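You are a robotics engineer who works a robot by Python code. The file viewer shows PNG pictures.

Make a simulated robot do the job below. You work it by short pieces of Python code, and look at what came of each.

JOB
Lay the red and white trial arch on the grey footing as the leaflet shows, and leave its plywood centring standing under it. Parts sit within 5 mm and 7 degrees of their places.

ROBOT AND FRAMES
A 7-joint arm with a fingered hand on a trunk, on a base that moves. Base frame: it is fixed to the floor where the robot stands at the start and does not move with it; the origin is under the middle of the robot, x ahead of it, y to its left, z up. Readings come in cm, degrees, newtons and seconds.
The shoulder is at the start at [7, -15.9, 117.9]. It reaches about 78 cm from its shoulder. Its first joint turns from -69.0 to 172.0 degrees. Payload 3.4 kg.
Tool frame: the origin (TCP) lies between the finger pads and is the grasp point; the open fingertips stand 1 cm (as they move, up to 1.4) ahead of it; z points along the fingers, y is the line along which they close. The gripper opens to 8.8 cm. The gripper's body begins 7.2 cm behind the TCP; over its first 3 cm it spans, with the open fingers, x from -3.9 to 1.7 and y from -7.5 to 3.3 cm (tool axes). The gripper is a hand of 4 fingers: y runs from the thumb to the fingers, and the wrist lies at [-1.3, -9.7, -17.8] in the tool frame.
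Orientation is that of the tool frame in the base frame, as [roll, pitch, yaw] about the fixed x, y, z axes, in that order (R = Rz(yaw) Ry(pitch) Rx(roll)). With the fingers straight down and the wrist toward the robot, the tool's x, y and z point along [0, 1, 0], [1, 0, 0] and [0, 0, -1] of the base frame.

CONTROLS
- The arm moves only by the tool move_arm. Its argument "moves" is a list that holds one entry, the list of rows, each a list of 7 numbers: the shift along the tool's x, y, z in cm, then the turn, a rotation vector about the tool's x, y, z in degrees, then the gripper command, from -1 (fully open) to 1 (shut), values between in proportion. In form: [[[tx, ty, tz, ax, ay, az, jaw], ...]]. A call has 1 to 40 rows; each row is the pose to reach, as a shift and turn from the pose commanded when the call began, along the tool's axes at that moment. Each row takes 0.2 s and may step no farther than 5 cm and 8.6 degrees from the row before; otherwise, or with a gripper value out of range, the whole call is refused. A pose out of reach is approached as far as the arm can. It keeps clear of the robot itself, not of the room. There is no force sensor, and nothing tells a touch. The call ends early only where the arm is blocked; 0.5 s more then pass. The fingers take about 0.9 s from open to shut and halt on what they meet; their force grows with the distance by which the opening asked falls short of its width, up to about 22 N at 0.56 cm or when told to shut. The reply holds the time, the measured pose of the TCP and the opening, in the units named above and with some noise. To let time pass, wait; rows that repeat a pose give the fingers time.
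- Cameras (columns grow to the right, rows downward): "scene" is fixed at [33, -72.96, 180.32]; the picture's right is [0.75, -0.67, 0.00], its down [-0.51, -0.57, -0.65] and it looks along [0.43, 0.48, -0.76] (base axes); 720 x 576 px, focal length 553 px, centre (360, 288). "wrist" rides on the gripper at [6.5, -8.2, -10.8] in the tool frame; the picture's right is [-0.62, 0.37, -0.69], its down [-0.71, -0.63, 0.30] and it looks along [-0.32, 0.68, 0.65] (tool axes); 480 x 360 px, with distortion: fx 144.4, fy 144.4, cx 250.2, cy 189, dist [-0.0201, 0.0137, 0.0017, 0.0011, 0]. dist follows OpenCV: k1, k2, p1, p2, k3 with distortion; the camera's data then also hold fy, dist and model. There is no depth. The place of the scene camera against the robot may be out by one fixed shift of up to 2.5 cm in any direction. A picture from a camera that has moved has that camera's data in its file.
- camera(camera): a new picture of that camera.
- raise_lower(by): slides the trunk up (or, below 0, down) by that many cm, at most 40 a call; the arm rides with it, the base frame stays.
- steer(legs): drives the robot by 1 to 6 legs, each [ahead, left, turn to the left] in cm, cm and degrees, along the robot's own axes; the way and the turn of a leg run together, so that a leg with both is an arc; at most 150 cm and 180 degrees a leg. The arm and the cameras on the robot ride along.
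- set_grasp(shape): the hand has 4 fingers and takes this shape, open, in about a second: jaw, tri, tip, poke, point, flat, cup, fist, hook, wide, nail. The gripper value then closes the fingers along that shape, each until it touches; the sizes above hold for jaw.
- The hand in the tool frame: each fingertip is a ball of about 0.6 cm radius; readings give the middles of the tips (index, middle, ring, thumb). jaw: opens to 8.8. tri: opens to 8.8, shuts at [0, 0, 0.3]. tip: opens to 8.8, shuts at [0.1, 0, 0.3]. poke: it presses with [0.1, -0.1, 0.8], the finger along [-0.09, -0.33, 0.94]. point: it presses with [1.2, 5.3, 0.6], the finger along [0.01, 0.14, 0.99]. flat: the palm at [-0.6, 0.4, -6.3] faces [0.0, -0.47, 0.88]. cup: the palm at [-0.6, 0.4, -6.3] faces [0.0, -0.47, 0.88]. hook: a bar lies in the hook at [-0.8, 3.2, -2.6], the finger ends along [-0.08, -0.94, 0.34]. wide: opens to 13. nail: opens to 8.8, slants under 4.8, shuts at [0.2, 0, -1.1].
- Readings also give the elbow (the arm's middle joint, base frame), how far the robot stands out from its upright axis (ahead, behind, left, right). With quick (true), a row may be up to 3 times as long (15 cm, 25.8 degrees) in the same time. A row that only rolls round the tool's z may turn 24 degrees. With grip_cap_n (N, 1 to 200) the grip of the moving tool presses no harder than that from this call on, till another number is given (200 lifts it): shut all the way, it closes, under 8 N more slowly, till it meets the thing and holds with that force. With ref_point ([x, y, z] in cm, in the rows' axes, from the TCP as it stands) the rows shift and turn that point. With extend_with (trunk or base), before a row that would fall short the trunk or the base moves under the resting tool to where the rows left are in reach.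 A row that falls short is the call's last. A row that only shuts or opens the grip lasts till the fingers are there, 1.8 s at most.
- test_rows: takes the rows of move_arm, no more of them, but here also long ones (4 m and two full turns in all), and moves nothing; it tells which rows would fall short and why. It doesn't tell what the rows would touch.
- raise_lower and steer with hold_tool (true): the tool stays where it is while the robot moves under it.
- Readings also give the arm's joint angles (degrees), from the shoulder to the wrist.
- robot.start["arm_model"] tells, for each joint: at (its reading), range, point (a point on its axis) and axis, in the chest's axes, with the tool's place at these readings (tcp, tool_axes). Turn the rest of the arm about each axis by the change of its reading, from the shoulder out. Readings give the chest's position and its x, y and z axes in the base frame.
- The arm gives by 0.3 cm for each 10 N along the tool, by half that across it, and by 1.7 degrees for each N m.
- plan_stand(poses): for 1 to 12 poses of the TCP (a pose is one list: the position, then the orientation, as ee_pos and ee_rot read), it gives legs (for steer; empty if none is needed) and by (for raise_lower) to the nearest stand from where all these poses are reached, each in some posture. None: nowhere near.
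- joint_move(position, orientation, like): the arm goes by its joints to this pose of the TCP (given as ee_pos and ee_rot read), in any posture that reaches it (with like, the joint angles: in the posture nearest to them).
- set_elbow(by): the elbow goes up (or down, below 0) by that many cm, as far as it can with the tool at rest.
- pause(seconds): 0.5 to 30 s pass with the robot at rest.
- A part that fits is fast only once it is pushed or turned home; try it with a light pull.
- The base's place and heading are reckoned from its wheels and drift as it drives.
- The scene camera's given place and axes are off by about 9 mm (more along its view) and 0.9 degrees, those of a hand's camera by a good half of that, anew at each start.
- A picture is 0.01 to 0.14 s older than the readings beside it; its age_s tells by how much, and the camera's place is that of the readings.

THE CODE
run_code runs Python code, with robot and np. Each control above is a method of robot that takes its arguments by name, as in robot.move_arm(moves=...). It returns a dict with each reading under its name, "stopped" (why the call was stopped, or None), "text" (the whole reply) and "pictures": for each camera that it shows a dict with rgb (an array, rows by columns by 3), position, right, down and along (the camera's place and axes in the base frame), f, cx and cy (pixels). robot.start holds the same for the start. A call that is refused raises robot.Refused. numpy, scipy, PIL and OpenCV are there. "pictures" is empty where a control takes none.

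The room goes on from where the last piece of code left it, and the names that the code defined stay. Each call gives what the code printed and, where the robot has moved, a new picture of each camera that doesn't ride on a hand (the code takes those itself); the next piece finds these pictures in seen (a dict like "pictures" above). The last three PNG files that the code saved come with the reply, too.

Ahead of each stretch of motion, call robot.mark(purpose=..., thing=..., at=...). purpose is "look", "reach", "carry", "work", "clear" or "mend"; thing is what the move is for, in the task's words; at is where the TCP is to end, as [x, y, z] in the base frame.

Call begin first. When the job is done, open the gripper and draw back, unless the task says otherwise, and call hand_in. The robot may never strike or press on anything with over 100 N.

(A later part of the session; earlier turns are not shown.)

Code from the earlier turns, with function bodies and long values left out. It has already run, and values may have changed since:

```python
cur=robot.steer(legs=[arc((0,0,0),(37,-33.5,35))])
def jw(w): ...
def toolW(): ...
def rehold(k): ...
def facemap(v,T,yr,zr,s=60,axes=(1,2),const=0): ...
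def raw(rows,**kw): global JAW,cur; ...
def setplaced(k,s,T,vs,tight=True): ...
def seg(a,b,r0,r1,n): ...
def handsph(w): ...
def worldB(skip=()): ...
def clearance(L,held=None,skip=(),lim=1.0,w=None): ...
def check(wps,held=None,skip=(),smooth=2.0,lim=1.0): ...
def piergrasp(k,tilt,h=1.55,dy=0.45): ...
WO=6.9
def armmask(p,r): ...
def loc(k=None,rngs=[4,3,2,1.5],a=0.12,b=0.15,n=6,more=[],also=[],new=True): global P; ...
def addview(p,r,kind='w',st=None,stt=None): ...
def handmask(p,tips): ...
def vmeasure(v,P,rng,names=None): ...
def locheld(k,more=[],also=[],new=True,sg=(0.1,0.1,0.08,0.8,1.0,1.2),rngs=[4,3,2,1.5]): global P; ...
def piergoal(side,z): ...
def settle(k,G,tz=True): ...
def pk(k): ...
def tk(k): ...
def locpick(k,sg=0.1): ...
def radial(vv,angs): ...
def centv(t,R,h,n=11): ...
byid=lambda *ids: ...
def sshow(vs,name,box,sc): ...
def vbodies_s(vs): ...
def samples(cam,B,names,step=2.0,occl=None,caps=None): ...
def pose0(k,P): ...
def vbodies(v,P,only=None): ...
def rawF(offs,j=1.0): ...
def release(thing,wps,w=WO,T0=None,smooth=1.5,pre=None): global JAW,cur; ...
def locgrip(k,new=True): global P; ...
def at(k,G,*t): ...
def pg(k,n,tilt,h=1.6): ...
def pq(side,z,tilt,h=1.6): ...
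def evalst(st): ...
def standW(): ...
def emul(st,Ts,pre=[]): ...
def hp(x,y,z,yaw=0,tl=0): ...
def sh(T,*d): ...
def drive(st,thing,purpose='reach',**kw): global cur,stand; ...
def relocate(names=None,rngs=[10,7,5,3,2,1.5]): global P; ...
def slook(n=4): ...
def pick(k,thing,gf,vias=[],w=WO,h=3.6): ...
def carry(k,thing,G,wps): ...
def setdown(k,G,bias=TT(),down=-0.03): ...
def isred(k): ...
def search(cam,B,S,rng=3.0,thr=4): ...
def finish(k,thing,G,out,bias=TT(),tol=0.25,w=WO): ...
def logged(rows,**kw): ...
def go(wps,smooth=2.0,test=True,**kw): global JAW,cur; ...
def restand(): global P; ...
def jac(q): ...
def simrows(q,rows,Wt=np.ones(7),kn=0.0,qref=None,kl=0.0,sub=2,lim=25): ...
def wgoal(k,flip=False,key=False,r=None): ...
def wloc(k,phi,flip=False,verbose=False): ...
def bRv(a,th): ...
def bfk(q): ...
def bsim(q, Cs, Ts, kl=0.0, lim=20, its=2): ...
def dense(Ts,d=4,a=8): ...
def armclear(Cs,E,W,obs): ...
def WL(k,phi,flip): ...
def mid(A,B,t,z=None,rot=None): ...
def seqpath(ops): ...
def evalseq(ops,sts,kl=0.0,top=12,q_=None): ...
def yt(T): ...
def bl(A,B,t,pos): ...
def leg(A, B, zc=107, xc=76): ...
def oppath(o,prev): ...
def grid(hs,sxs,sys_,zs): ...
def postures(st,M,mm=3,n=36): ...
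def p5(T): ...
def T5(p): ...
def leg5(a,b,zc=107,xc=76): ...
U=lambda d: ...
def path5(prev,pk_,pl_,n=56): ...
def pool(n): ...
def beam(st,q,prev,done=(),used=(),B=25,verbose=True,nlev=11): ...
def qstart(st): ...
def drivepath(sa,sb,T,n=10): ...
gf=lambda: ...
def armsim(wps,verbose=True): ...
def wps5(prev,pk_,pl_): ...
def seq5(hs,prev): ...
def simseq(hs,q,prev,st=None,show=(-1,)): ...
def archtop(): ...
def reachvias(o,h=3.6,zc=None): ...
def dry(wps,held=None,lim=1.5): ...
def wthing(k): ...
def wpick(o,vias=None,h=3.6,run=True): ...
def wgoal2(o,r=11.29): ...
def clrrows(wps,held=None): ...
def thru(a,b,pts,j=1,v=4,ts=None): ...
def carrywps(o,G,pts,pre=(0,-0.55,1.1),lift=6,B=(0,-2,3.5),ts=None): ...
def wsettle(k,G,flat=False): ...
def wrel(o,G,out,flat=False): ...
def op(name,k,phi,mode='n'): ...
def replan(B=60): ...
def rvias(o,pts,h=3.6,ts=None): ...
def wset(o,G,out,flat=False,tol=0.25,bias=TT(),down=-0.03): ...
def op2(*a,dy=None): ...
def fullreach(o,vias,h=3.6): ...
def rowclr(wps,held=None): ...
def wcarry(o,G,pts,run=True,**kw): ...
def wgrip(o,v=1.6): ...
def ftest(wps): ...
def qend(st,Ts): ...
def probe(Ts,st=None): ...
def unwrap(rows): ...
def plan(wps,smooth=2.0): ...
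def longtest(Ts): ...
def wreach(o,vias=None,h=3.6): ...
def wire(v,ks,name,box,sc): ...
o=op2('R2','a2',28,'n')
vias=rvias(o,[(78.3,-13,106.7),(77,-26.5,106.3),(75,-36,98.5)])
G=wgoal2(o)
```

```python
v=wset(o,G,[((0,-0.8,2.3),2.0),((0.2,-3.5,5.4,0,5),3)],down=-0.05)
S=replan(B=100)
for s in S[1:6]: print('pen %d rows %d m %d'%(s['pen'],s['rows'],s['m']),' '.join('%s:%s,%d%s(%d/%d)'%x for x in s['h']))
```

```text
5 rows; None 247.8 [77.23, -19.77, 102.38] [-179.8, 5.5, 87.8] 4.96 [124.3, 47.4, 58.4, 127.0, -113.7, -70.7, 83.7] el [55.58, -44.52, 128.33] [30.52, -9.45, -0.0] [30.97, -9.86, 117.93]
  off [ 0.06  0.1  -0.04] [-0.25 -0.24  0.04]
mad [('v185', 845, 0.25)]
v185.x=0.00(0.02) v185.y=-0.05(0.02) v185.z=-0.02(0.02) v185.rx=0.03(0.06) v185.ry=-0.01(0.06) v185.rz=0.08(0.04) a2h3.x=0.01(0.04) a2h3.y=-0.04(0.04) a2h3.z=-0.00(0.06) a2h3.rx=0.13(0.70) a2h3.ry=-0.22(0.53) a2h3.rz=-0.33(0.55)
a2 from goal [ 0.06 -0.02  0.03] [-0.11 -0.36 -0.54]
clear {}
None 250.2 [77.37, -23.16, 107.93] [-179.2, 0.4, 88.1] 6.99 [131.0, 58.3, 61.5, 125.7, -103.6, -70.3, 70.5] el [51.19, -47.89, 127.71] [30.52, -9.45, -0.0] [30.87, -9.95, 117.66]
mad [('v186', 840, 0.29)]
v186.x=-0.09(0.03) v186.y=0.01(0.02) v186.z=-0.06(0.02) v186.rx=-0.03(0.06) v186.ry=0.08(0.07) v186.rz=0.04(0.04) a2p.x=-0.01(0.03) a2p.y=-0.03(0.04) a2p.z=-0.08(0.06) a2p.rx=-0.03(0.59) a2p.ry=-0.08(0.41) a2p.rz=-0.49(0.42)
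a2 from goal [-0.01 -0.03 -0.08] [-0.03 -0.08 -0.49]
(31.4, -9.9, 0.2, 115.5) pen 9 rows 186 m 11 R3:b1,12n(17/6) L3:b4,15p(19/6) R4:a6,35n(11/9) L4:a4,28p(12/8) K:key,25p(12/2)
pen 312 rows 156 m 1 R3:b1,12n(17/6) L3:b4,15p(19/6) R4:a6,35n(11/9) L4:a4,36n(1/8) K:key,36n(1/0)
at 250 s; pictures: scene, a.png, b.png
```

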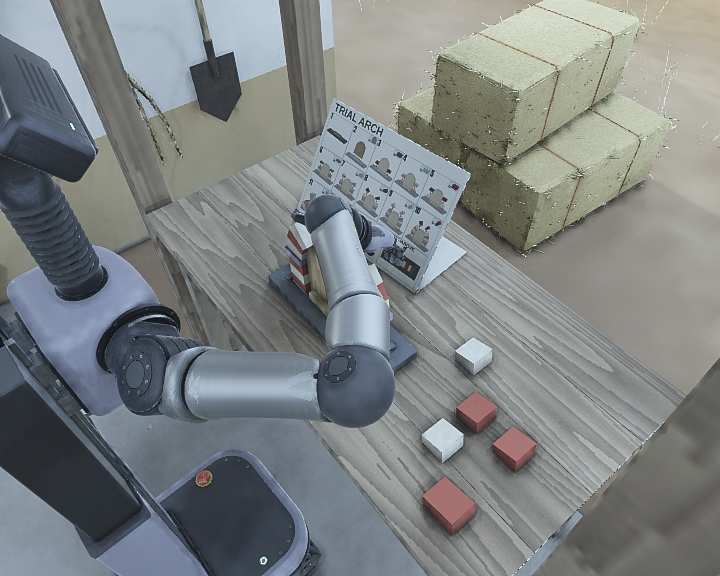

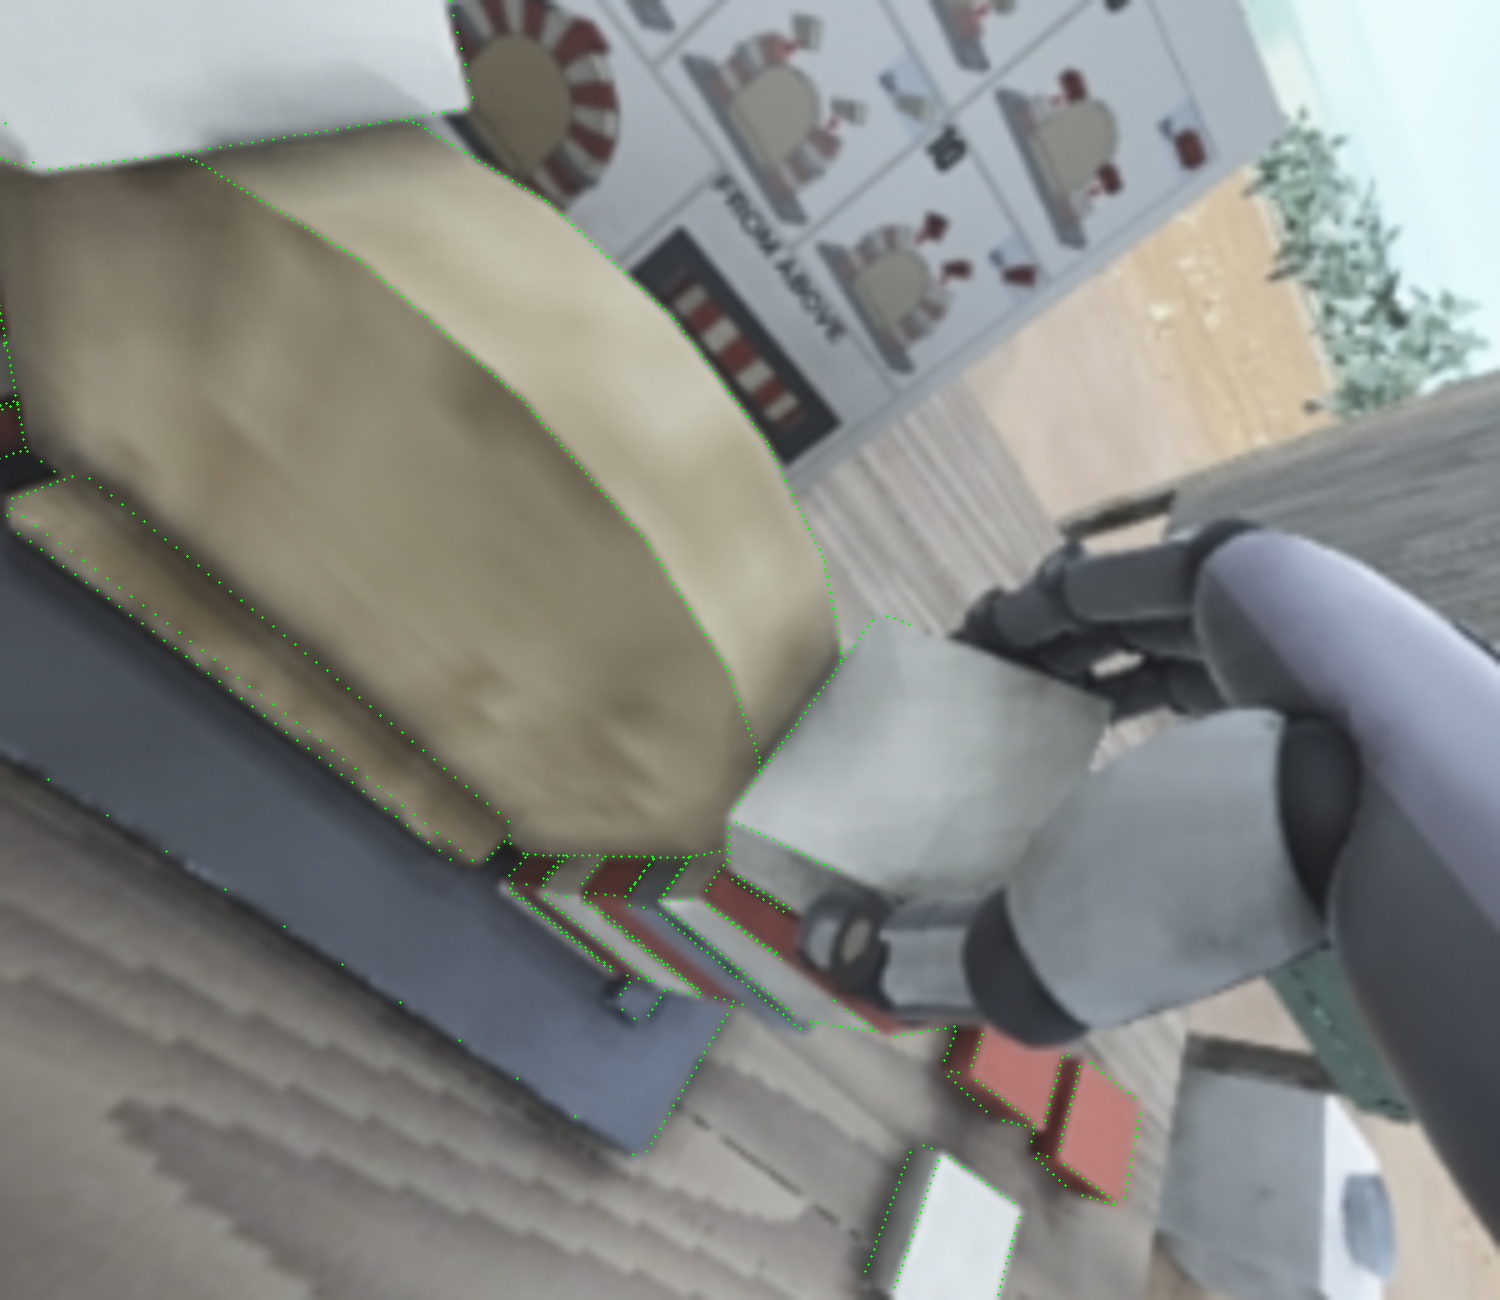

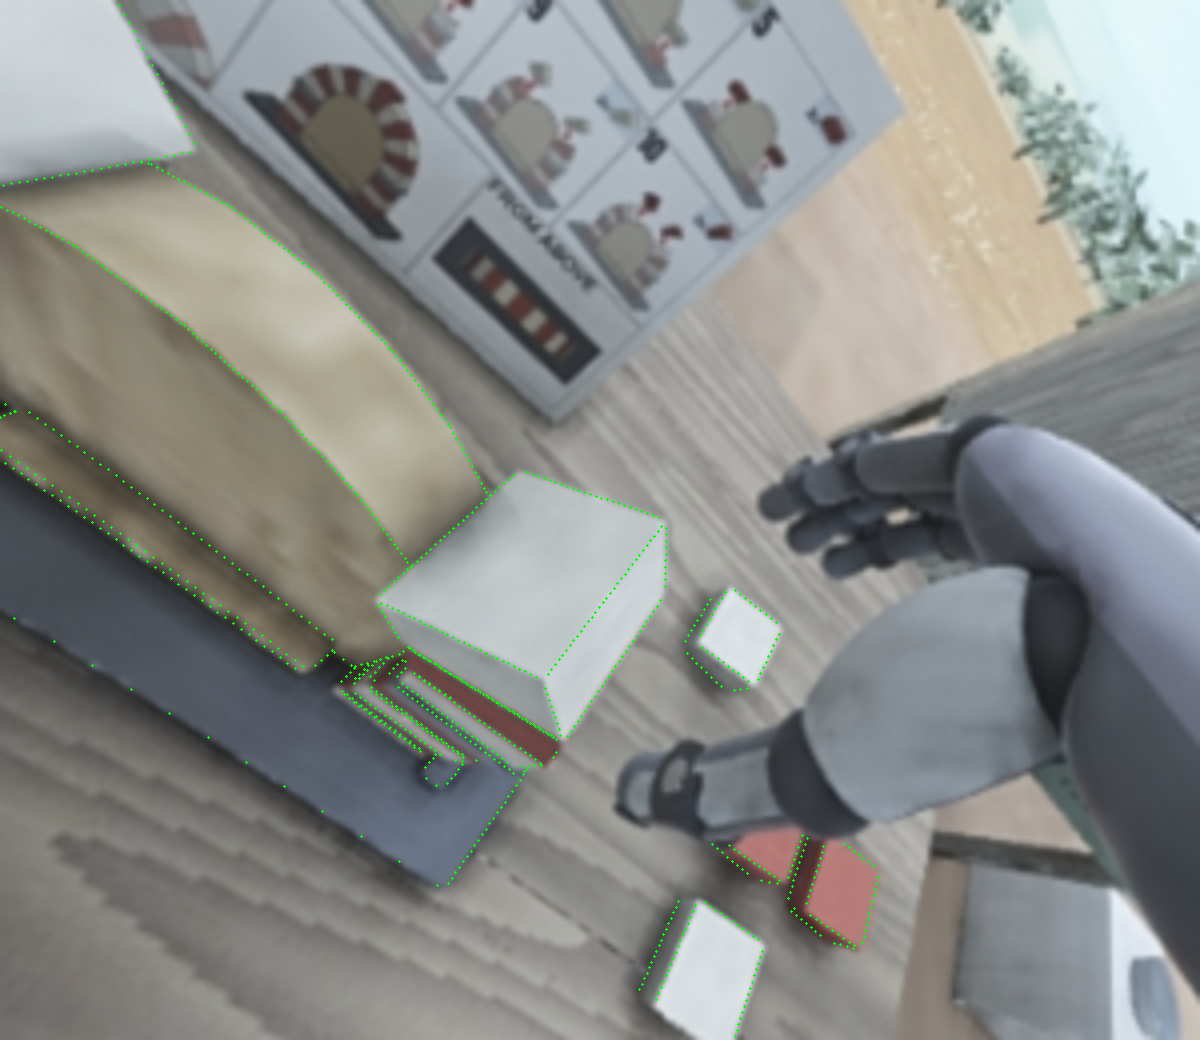

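```python
o=op2('R3','b1',18,'n'); print(o['l'][:3,3]); simseq([('R3','b1',18,'n'),('L3','b4',17,'p'),('R4','a6',33,'n'),('L4','a4',28,'p'),('K','key',28,'p')],np.array(cur['joint angles']),p5(toolW())-U(4))
vias=rvias(o,[(79.3,-32,104)])
v=wreach(o,vias)
```

```text
[0.   0.7  1.95]
('R3', 'b1', 18, 'n') min 17.0 joint 4 at [ 78. -24. 103.  -2.  -0.] q [ 129.   60.   59.  127. -109.  -68.   73.] end [ 126.   23.   58.  116. -106.  -88.   82.] el [ 61. -34. 130.] err 0.0
('L3', 'b4', 17, 'p') min 20.0 joint 4 at [ 79. -30. 103.  -3. -16.] q [ 133.   58.   51.  124. -114.  -75.   65.] end [ 101.   22.   75.   68.  -29.  -92. -146.] el [ 65. -34. 120.] err 0.0
('R4', 'a6', 33, 'n') min 12.0 joint 4 at [ 76. -30. 101.  -3.  -3.] q [ 120.   75.   66.  132. -116.  -73.   64.] end [ 119.   21.   68.  111. -108.  -98.   78.] el [ 63. -33. 128.] err 0.0
('L4', 'a4', 28, 'p') min 13.0 joint 6 at [ 79.  -9. 106. 177. -37.] q [  89.   29.  102.   71.  -43. -102. -137.] end [  87.   30.  101.   72.  -44. -100. -140.] el [ 64. -37. 115.] err 0.0
('K', 'key', 28, 'p') min 13.0 joint 6 at [ 79.  -9. 107. 177. -37.] q [  91.   29.  102.   70.  -42. -102. -137.] end [  85.   39.  100.   75.  -33.  -97. -153.] el [ 62. -41. 114.] err 0.0
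arm {'leaf': 40.7, 'postR': 14.5, 'postL': 68.1, 'table': 16.9, 'arch': 17.8} margin 19.0 end [105.  79.  47.  84. -57. -25.  -8.] elbow [ 46. -53. 115.] min elbow z 115.0
ti>a2 2.2 | ti>b2 3.0 | - | - | - | - | - | - | ti>b1 3.3 | ti>b1 1.3 | ti>b1 0.7
every row is in reach
11 rows; None 253.1 [81.29, -48.15, 87.32] [-180.0, -17.7, 86.5] 6.99 [107.3, 79.2, 44.0, 85.5, -59.6, -23.7, -6.2] el [45.02, -52.59, 117.9] [30.52, -9.45, -0.0] [30.86, -10.0, 117.66]
  off [-0.28 -0.15  0.07] [-0.09 -0.2   0.1 ]
mad [('v187', 314, 0.15)]
v187.x=0.09(0.02) v187.y=0.09(0.01) v187.z=-0.03(0.02) v187.rx=-0.05(0.12) v187.ry=-0.01(0.09) v187.rz=0.06(0.07) b1.x=82.36(0.03) b1.y=-48.91(0.03) b1.a=-3.65(0.58)
to go [ 0.06  0.17 -3.5 ] [0.02 0.21 0.18] [[0.52, 3.98, 0.37], [-1.01, 3.96, 0.44], [-2.34, 4.03, 0.04], [-0.03, -4.09, 0.34]]
at 253 s; pictures: scene, a.png
```

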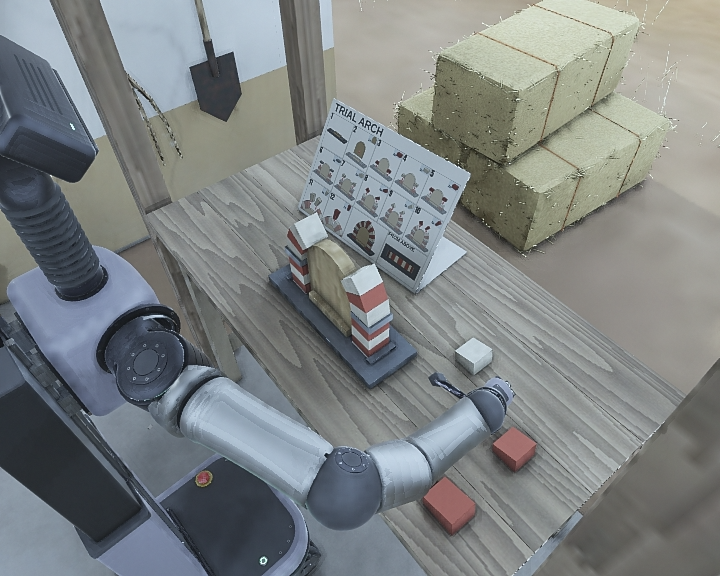

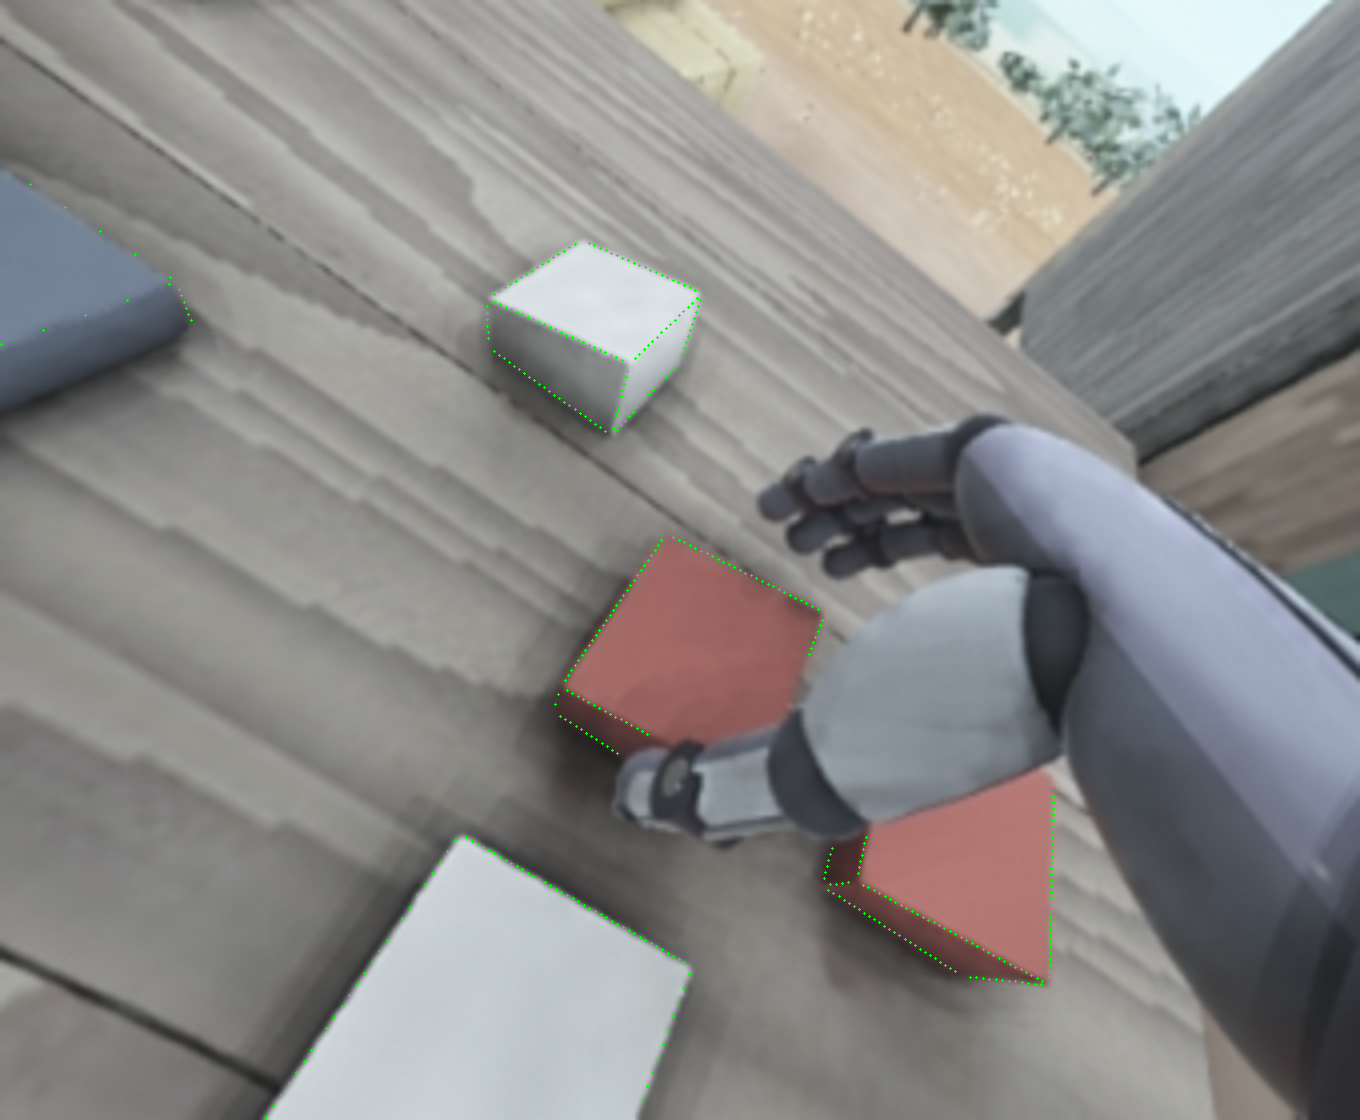

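```python
v=wgrip(o); G=wgoal2(o,11.28)
v=wcarry(o,G,[(80.5,-39,100),(78.5,-28,108)],lift=5.5,B=(0,-3.8,2.8))
```

```text
None 256.8 [81.55, -47.78, 83.96] [179.9, -17.8, 86.5] 4.9 [98.4, 75.5, 46.4, 82.2, -49.6, -18.3, -14.9] el [46.46, -51.85, 117.2] [30.52, -9.45, -0.0] [30.97, -9.83, 117.66]
[[0.47, 3.0, 0.24], [-0.82, 3.04, 0.31], [-2.3, 3.03, 0.19], [-0.02, -3.29, 0.21]]
  off [ 0.17  0.01 -0.08] [ 0.03 -0.18 -0.27]
mad [('v188', 343, 0.18)]
v188.x=0.05(0.02) v188.y=0.05(0.01) v188.z=0.10(0.02) v188.rx=-0.01(0.12) v188.ry=0.06(0.10) v188.rz=0.11(0.07) b1h.x=-0.02(0.04) b1h.y=0.08(0.03) b1h.z=0.00(0.05) b1h.rx=0.04(0.39) b1h.ry=0.01(0.49) b1h.rz=-0.82(0.51)
grasp [0.07 0.84 2.01] planned [0.   0.7  1.95]
arm {'leaf': 37.0, 'postR': 14.8, 'postL': 50.8, 'table': 13.8, 'arch': 8.4} margin 20.0 end [ 133.   19.   53.  115. -100.  -83.   81.] elbow [ 60. -33. 133.] min elbow z 115.0
th>a6 1.3 | th>a6 1.7 | th>a6 2.1 | HE>a6 3.1 | - | - | - | - | - | - | - | HE>a2 2.5 | HE>a2 0.9 | HE>a2 1.5 | HE>a2 1.9 | HE>c 1.2 | HE>c 0.8
(17, 'every row is in reach')
Traceback (most recent call last):
  File "code136", line 2, in <module>
    v=wcarry(o,G,[(80.5,-39,100),(78.5,-28,108)],lift=5.5,B=(0,-3.8,2.8))
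  File "code110", line 9, in wcarry
    if c[4:-3].min()<1.5 or c.min()<0.4 or min(cl.values())<1: raise RuntimeError('too close')
                                                               ^^^^^^^^^^^^^^^^^^^^^^^^^^^^^^^
RuntimeError: too close
at 257 s; pictures: scene, b.png
```

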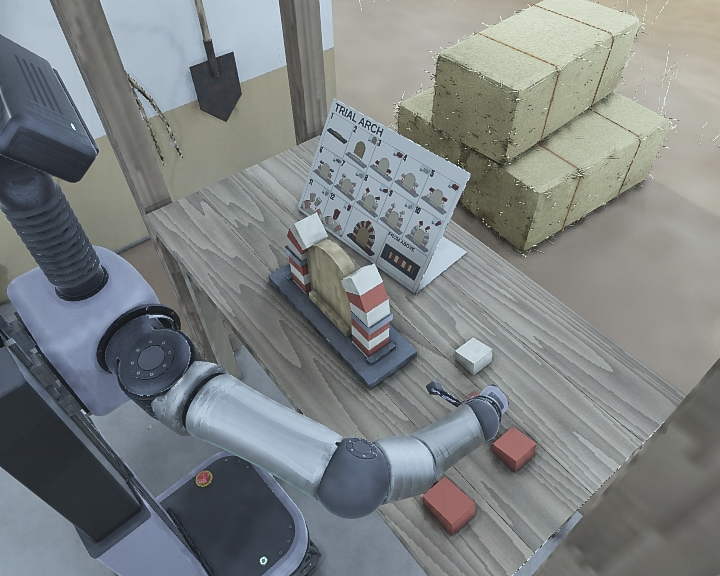

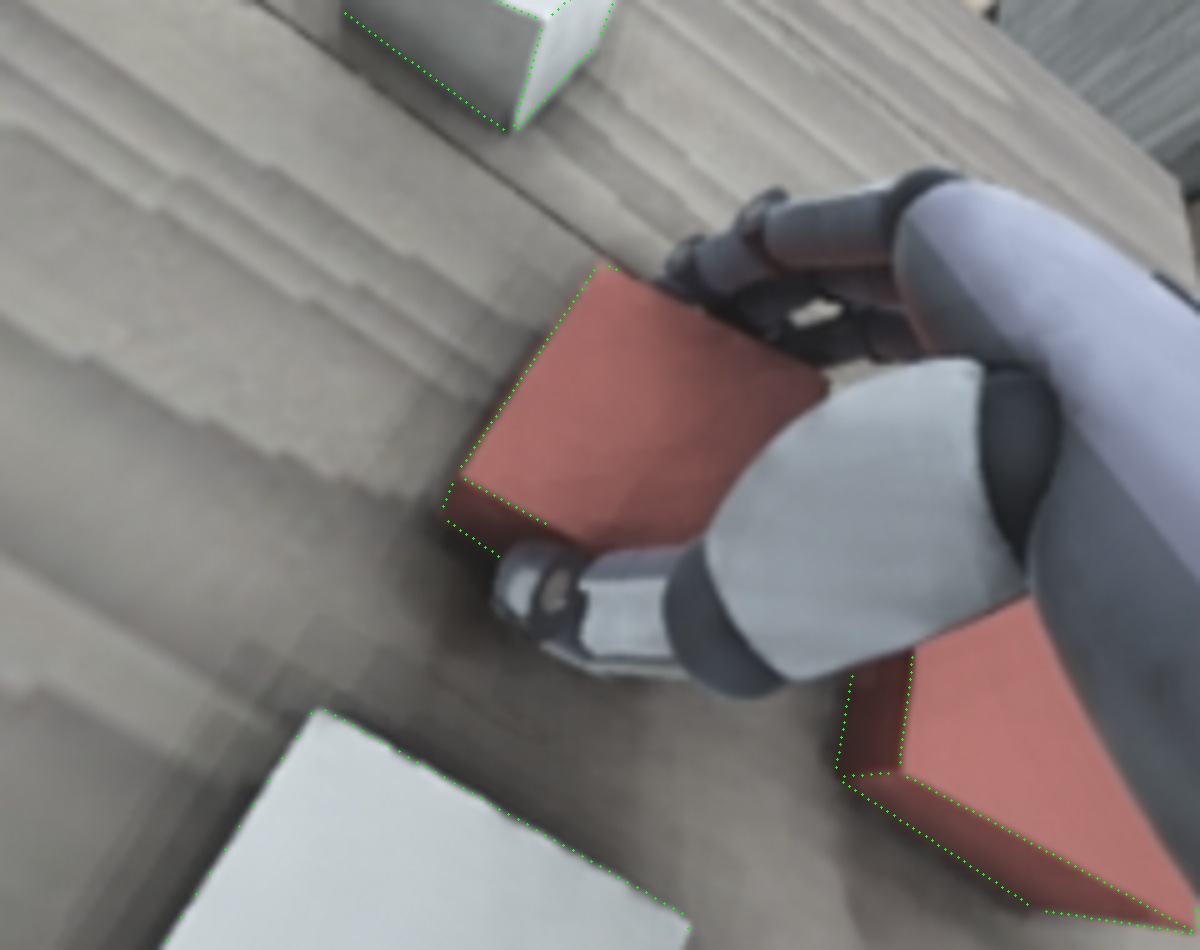

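```python
v=wcarry(o,G,[(80.5,-39,100.5),(78.5,-26,109.6)],lift=5.5,B=(0,-4.6,2.7))
```

```text
arm {'leaf': 37.0, 'postR': 14.8, 'postL': 50.8, 'table': 13.8, 'arch': 8.4} margin 21.0 end [ 133.   19.   53.  115. -100.  -82.   81.] elbow [ 60. -32. 133.] min elbow z 115.0
th>a6 1.3 | th>a6 1.7 | th>a6 2.1 | HE>a6 3.2 | - | - | - | - | - | - | - | HE>a2 2.8 | HE>a2 1.4 | HE>a2 2.0 | HE>a2 1.8 | HE>c 1.2 | HE>c 0.8
(17, 'every row is in reach')
Traceback (most recent call last):
  File "code137", line 1, in <module>
    v=wcarry(o,G,[(80.5,-39,100.5),(78.5,-26,109.6)],lift=5.5,B=(0,-4.6,2.7))
  File "code110", line 9, in wcarry
    if c[4:-3].min()<1.5 or c.min()<0.4 or min(cl.values())<1: raise RuntimeError('too close')
                                                               ^^^^^^^^^^^^^^^^^^^^^^^^^^^^^^^
RuntimeError: too close
at 257 s; pictures: scene
```

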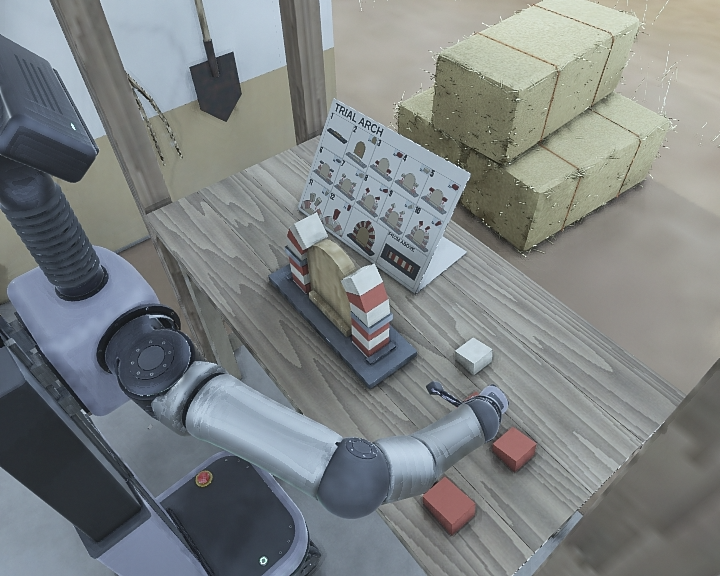

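```python
v=wcarry(o,G,[(80.5,-39,101),(78.5,-26,110.6)],lift=5.5,B=(0,-5.2,2.8))
```

```text
arm {'leaf': 37.0, 'postR': 14.8, 'postL': 50.8, 'table': 13.8, 'arch': 8.4} margin 22.0 end [ 133.   19.   53.  115. -100.  -82.   81.] elbow [ 60. -32. 133.] min elbow z 115.0
th>a6 1.3 | th>a6 1.7 | th>a6 2.1 | HE>a6 3.1 | - | - | - | - | - | - | - | - | HE>a2 2.1 | HE>a2 1.9 | HE>a2 2.3 | HE>a2 1.7 | HE>c 1.2 | HE>c 0.8
(18, 'every row is in reach')
{('HELD', 'table'): (0.47, 0), ('HELD', 'c'): (0.79, 16)}
18 rows; None 261.7 [77.48, -16.84, 105.19] [-178.8, 30.9, 87.6] 4.89 [127.5, 21.8, 58.8, 115.3, -103.1, -88.4, 79.8] el [59.72, -33.55, 132.8] [30.52, -9.45, -0.0] [31.03, -9.92, 117.73]
  off [-0.02  0.11  0.01] [0.25 0.33 0.09]
mad [('v189', 822, 0.3)]
v189.x=-0.18(0.01) v189.y=-0.03(0.01) v189.z=0.00(0.02) v189.rx=0.05(0.04) v189.ry=0.17(0.05) v189.rz=0.04(0.05) b1h2.x=0.00(0.05) b1h2.y=-0.01(0.04) b1h2.z=-0.01(0.06) b1h2.rx=0.31(0.68) b1h2.ry=-0.11(0.57) b1h2.rz=-0.62(0.50)
b1 from goal [ 0.08 -0.73  1.01] [ 0.81  0.23 -0.66]
at 262 s; pictures: scene, a.png
```

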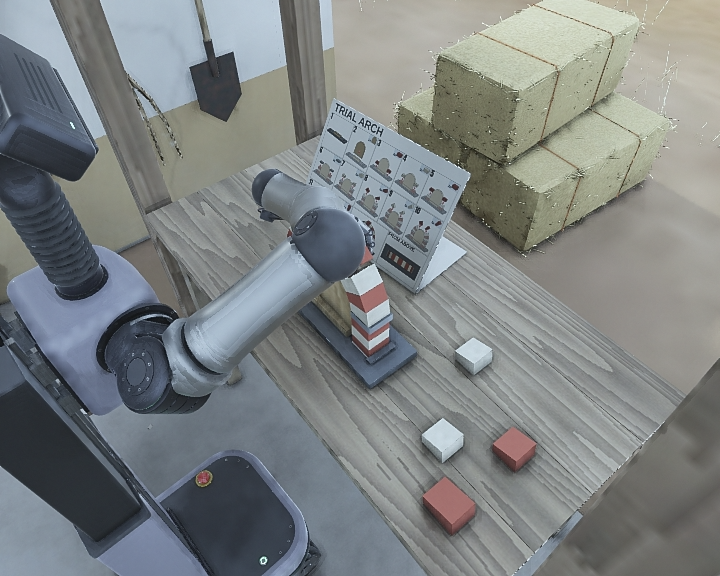

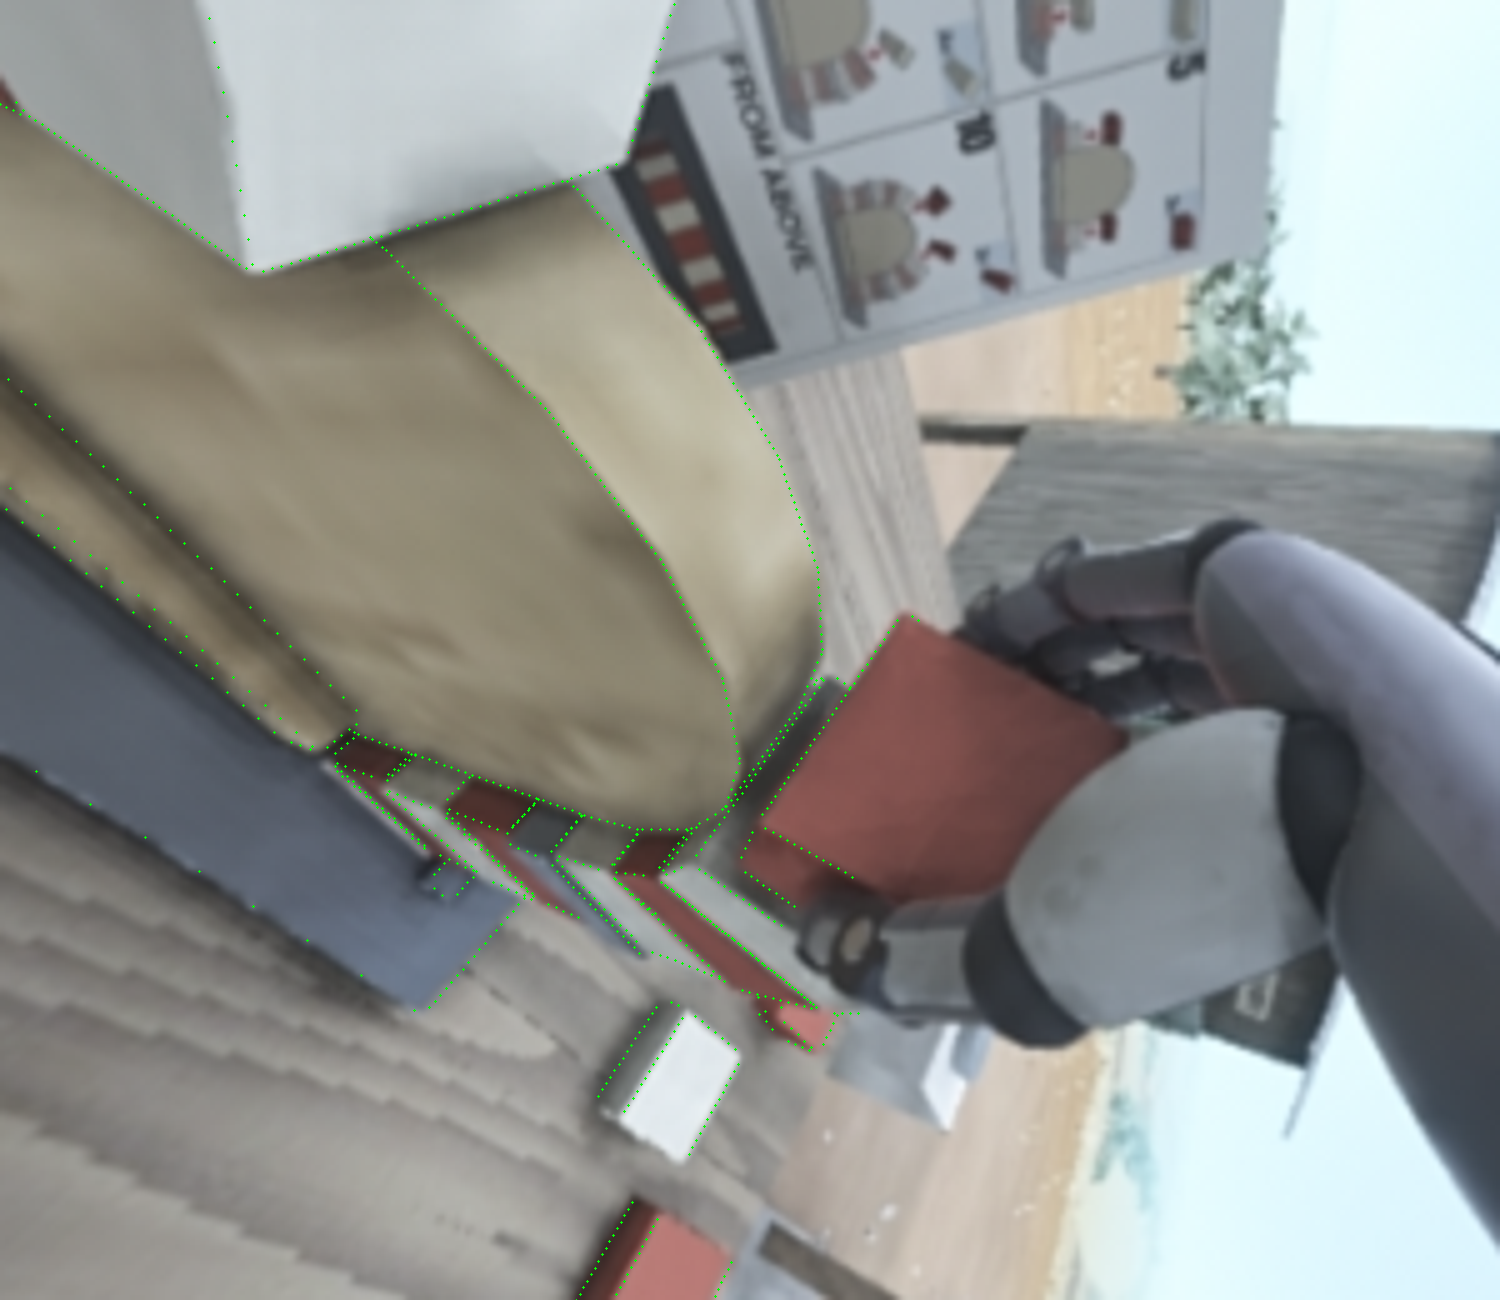

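```python
v=wset(o,G,[((0,-0.2,2.4),2.0),((0.2,-2.8,6.0,0,8),3)],down=-0.08)
S=replan(B=100)
```

```text
5 rows; None 263.0 [77.32, -17.19, 104.06] [-178.8, 31.6, 88.1] 4.89 [126.1, 22.0, 58.1, 116.3, -105.0, -88.5, 80.7] el [59.96, -33.77, 132.74] [30.52, -9.45, -0.0] [31.0, -9.93, 117.69]
  off [-0.1  -0.12 -0.21] [-0.23 -0.05  0.31]
mad [('v190', 790, 0.34)]
v190.x=0.06(0.01) v190.y=0.06(0.01) v190.z=0.08(0.02) v190.rx=-0.05(0.05) v190.ry=0.11(0.05) v190.rz=-0.05(0.05) b1h3.x=0.02(0.05) b1h3.y=-0.03(0.04) b1h3.z=-0.01(0.06) b1h3.rx=0.26(0.69) b1h3.ry=-0.28(0.59) b1h3.rz=-0.21(0.57)
b1 from goal [-0.04 -0.11  0.01] [ 0.33 -0.47 -0.54]
clear {}
None 265.5 [77.66, -19.95, 109.86] [-178.4, 23.8, 88.4] 6.86 [133.0, 34.5, 61.7, 118.1, -100.4, -85.9, 71.7] el [56.6, -39.14, 133.64] [30.52, -9.45, -0.0] [30.99, -9.93, 117.76]
mad [('v191', 734, 0.22)]
v191.x=-0.09(0.02) v191.y=0.01(0.02) v191.z=-0.05(0.02) v191.rx=-0.13(0.05) v191.ry=0.13(0.06) v191.rz=-0.00(0.06) b1p.x=-0.02(0.03) b1p.y=-0.03(0.03) b1p.z=-0.13(0.06) b1p.rx=0.15(0.42) b1p.ry=-0.16(0.41) b1p.rz=-0.25(0.38)
b1 from goal [-0.02 -0.03 -0.13] [ 0.15 -0.16 -0.25]
(31.4, -9.9, 0.2, 115.6) pen 8 rows 165 m 11 L3:b4,15p(20/6) R4:a6,35n(11/9) L4:a4,28p(13/8) K:key,25p(12/2)
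at 266 s; pictures: scene, a.png, b.png
```

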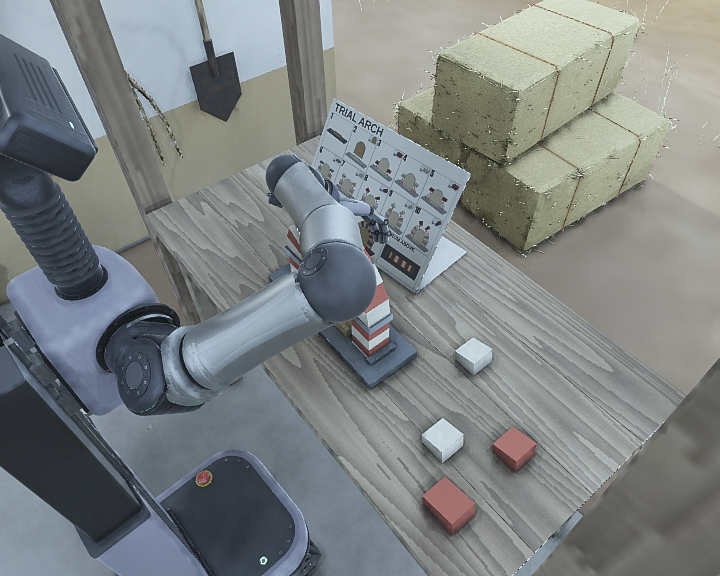

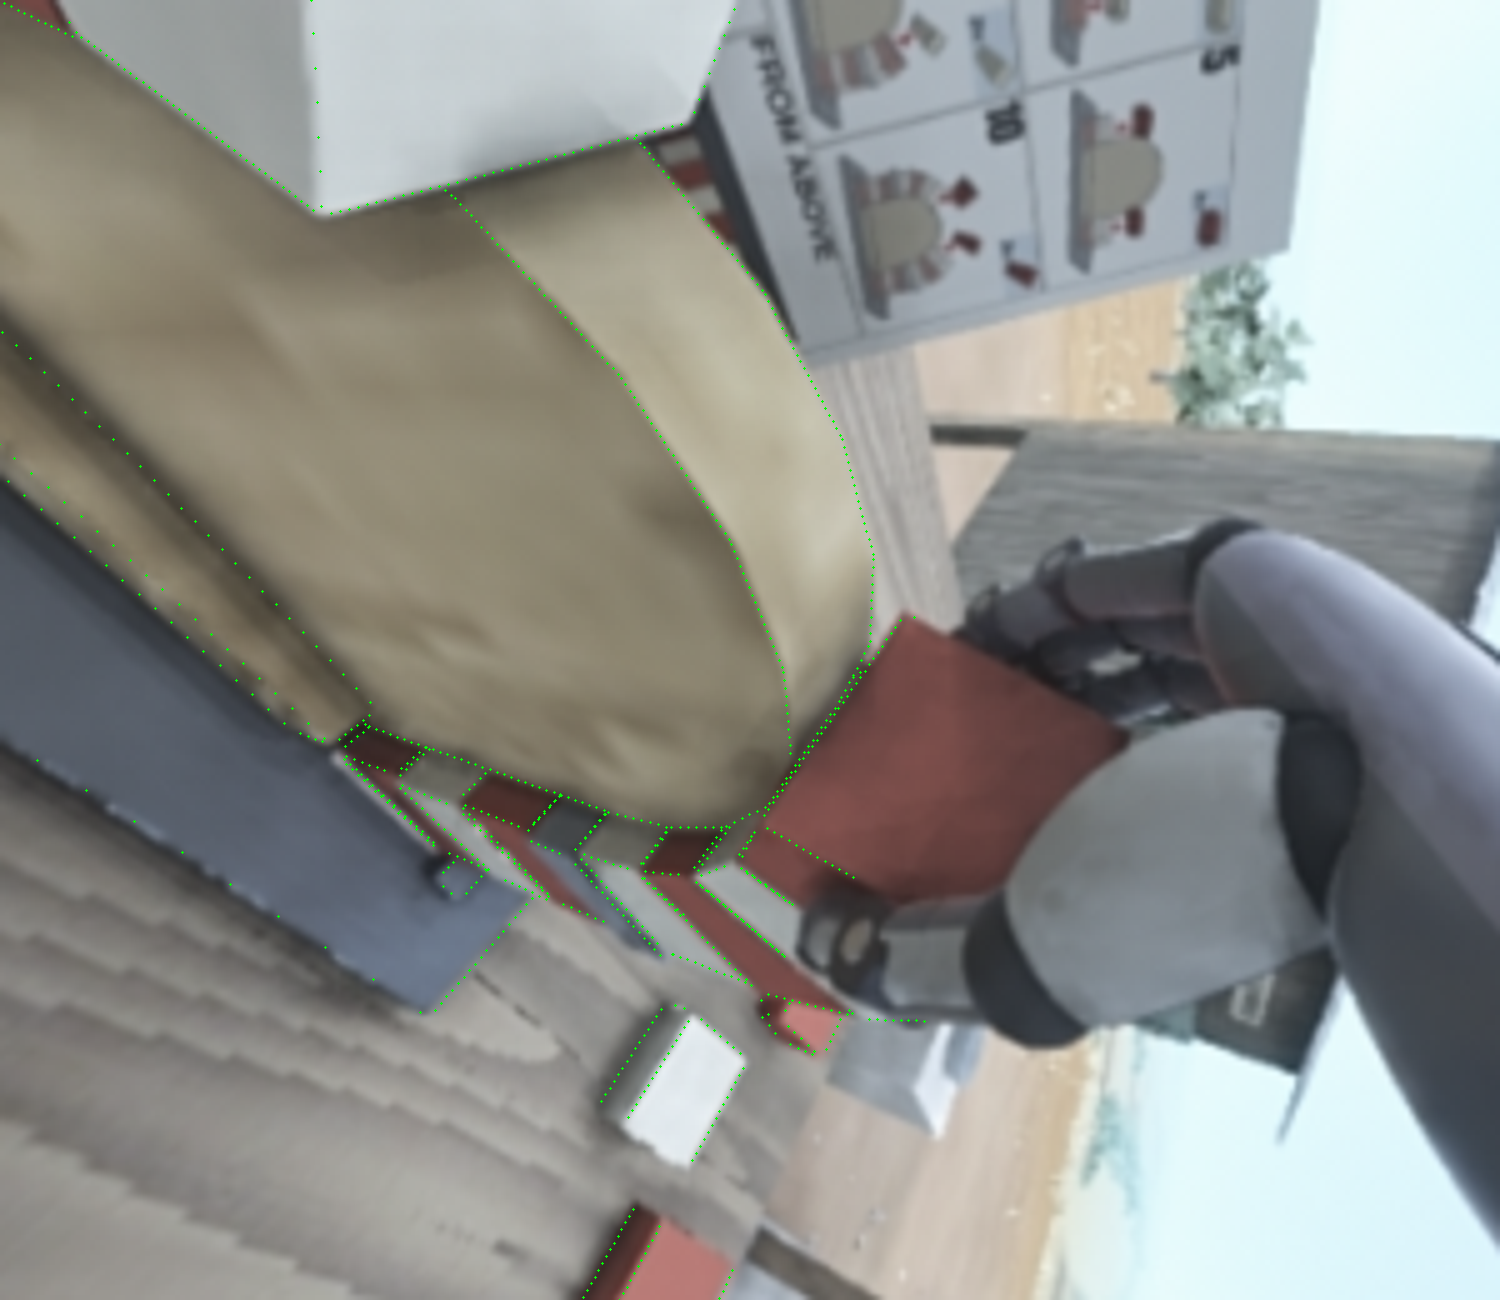

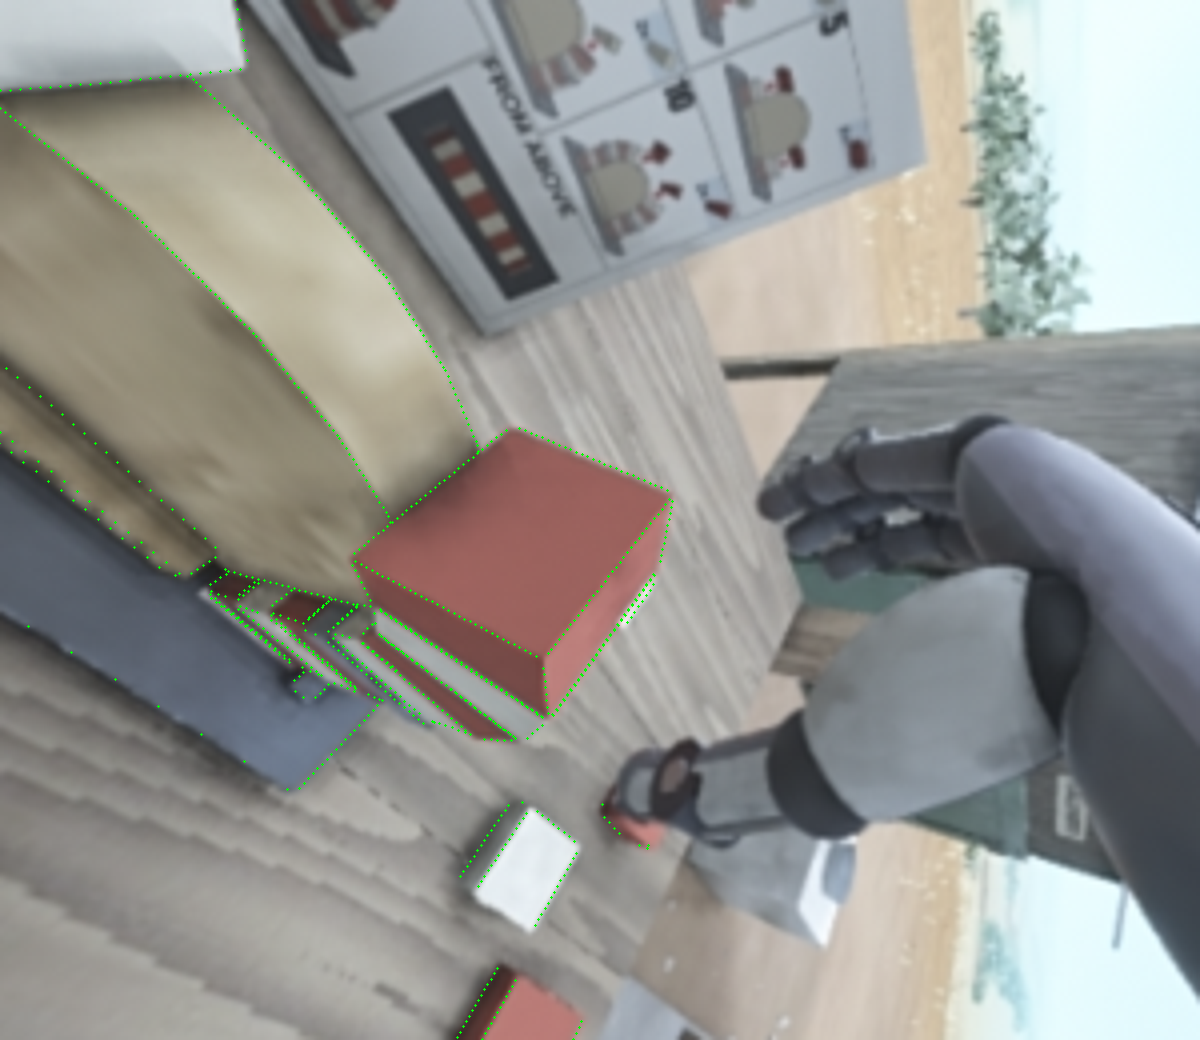

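```python
for phi in(15,18,24): 
    oo=op('L3','b4',phi,'p'); print(phi,{kk:x for kk,x in clearance([(oo['place'],jw(WO))],lim=3).items() if kk[0] in('palm','cam','wrist') or kk[1]=='b1'})
o=op2('L3','b4',18,'p'); vias=rvias(o,[(79.3,-31,106)])
v=wreach(o,vias)
```

```text
15 {('cam', 'b1'): (2.92, 0)}
18 {('cam', 'b1'): (2.92, 0)}
24 {}
arm {'leaf': 40.0, 'postR': 6.3, 'postL': 57.7, 'table': 16.9, 'arch': 15.0} margin 21.0 end [ 98.  74.  47.  60. -24. -37. -42.] elbow [ 48. -52. 115.] min elbow z 115.0
ti>b1 1.9 | ti>a2 2.0 | ti>b1 4.0 | - | - | - | - | - | - | - | - | ti>b4 3.0 | ti>b4 1.2 | ti>b4 0.7
every row is in reach
14 rows; None 269.7 [80.71, -57.33, 87.53] [-179.9, -18.0, 86.9] 6.86 [100.8, 75.6, 45.1, 62.5, -26.1, -35.6, -40.9] el [46.61, -51.81, 117.63] [30.52, -9.45, -0.0] [30.88, -9.89, 117.87]
  off [-0.08  0.05 -0.08] [-0.    0.08 -0.14]
mad [('v192', 283, 0.16)]
v192.x=0.09(0.02) v192.y=-0.13(0.02) v192.z=0.02(0.04) v192.rx=0.10(0.11) v192.ry=-0.03(0.12) v192.rz=-0.00(0.07) b4.x=81.80(0.03) b4.y=-58.40(0.03) b4.a=-3.55(0.58)
to go [ 0.08 -0.02 -3.66] [-0.2  -0.05  0.47] [[0.47, 4.08, 0.32], [-0.92, 3.99, 0.34], [-2.34, 4.1, 0.01], [0.02, -4.14, 0.32]]
at 270 s; pictures: scene, a.png
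```

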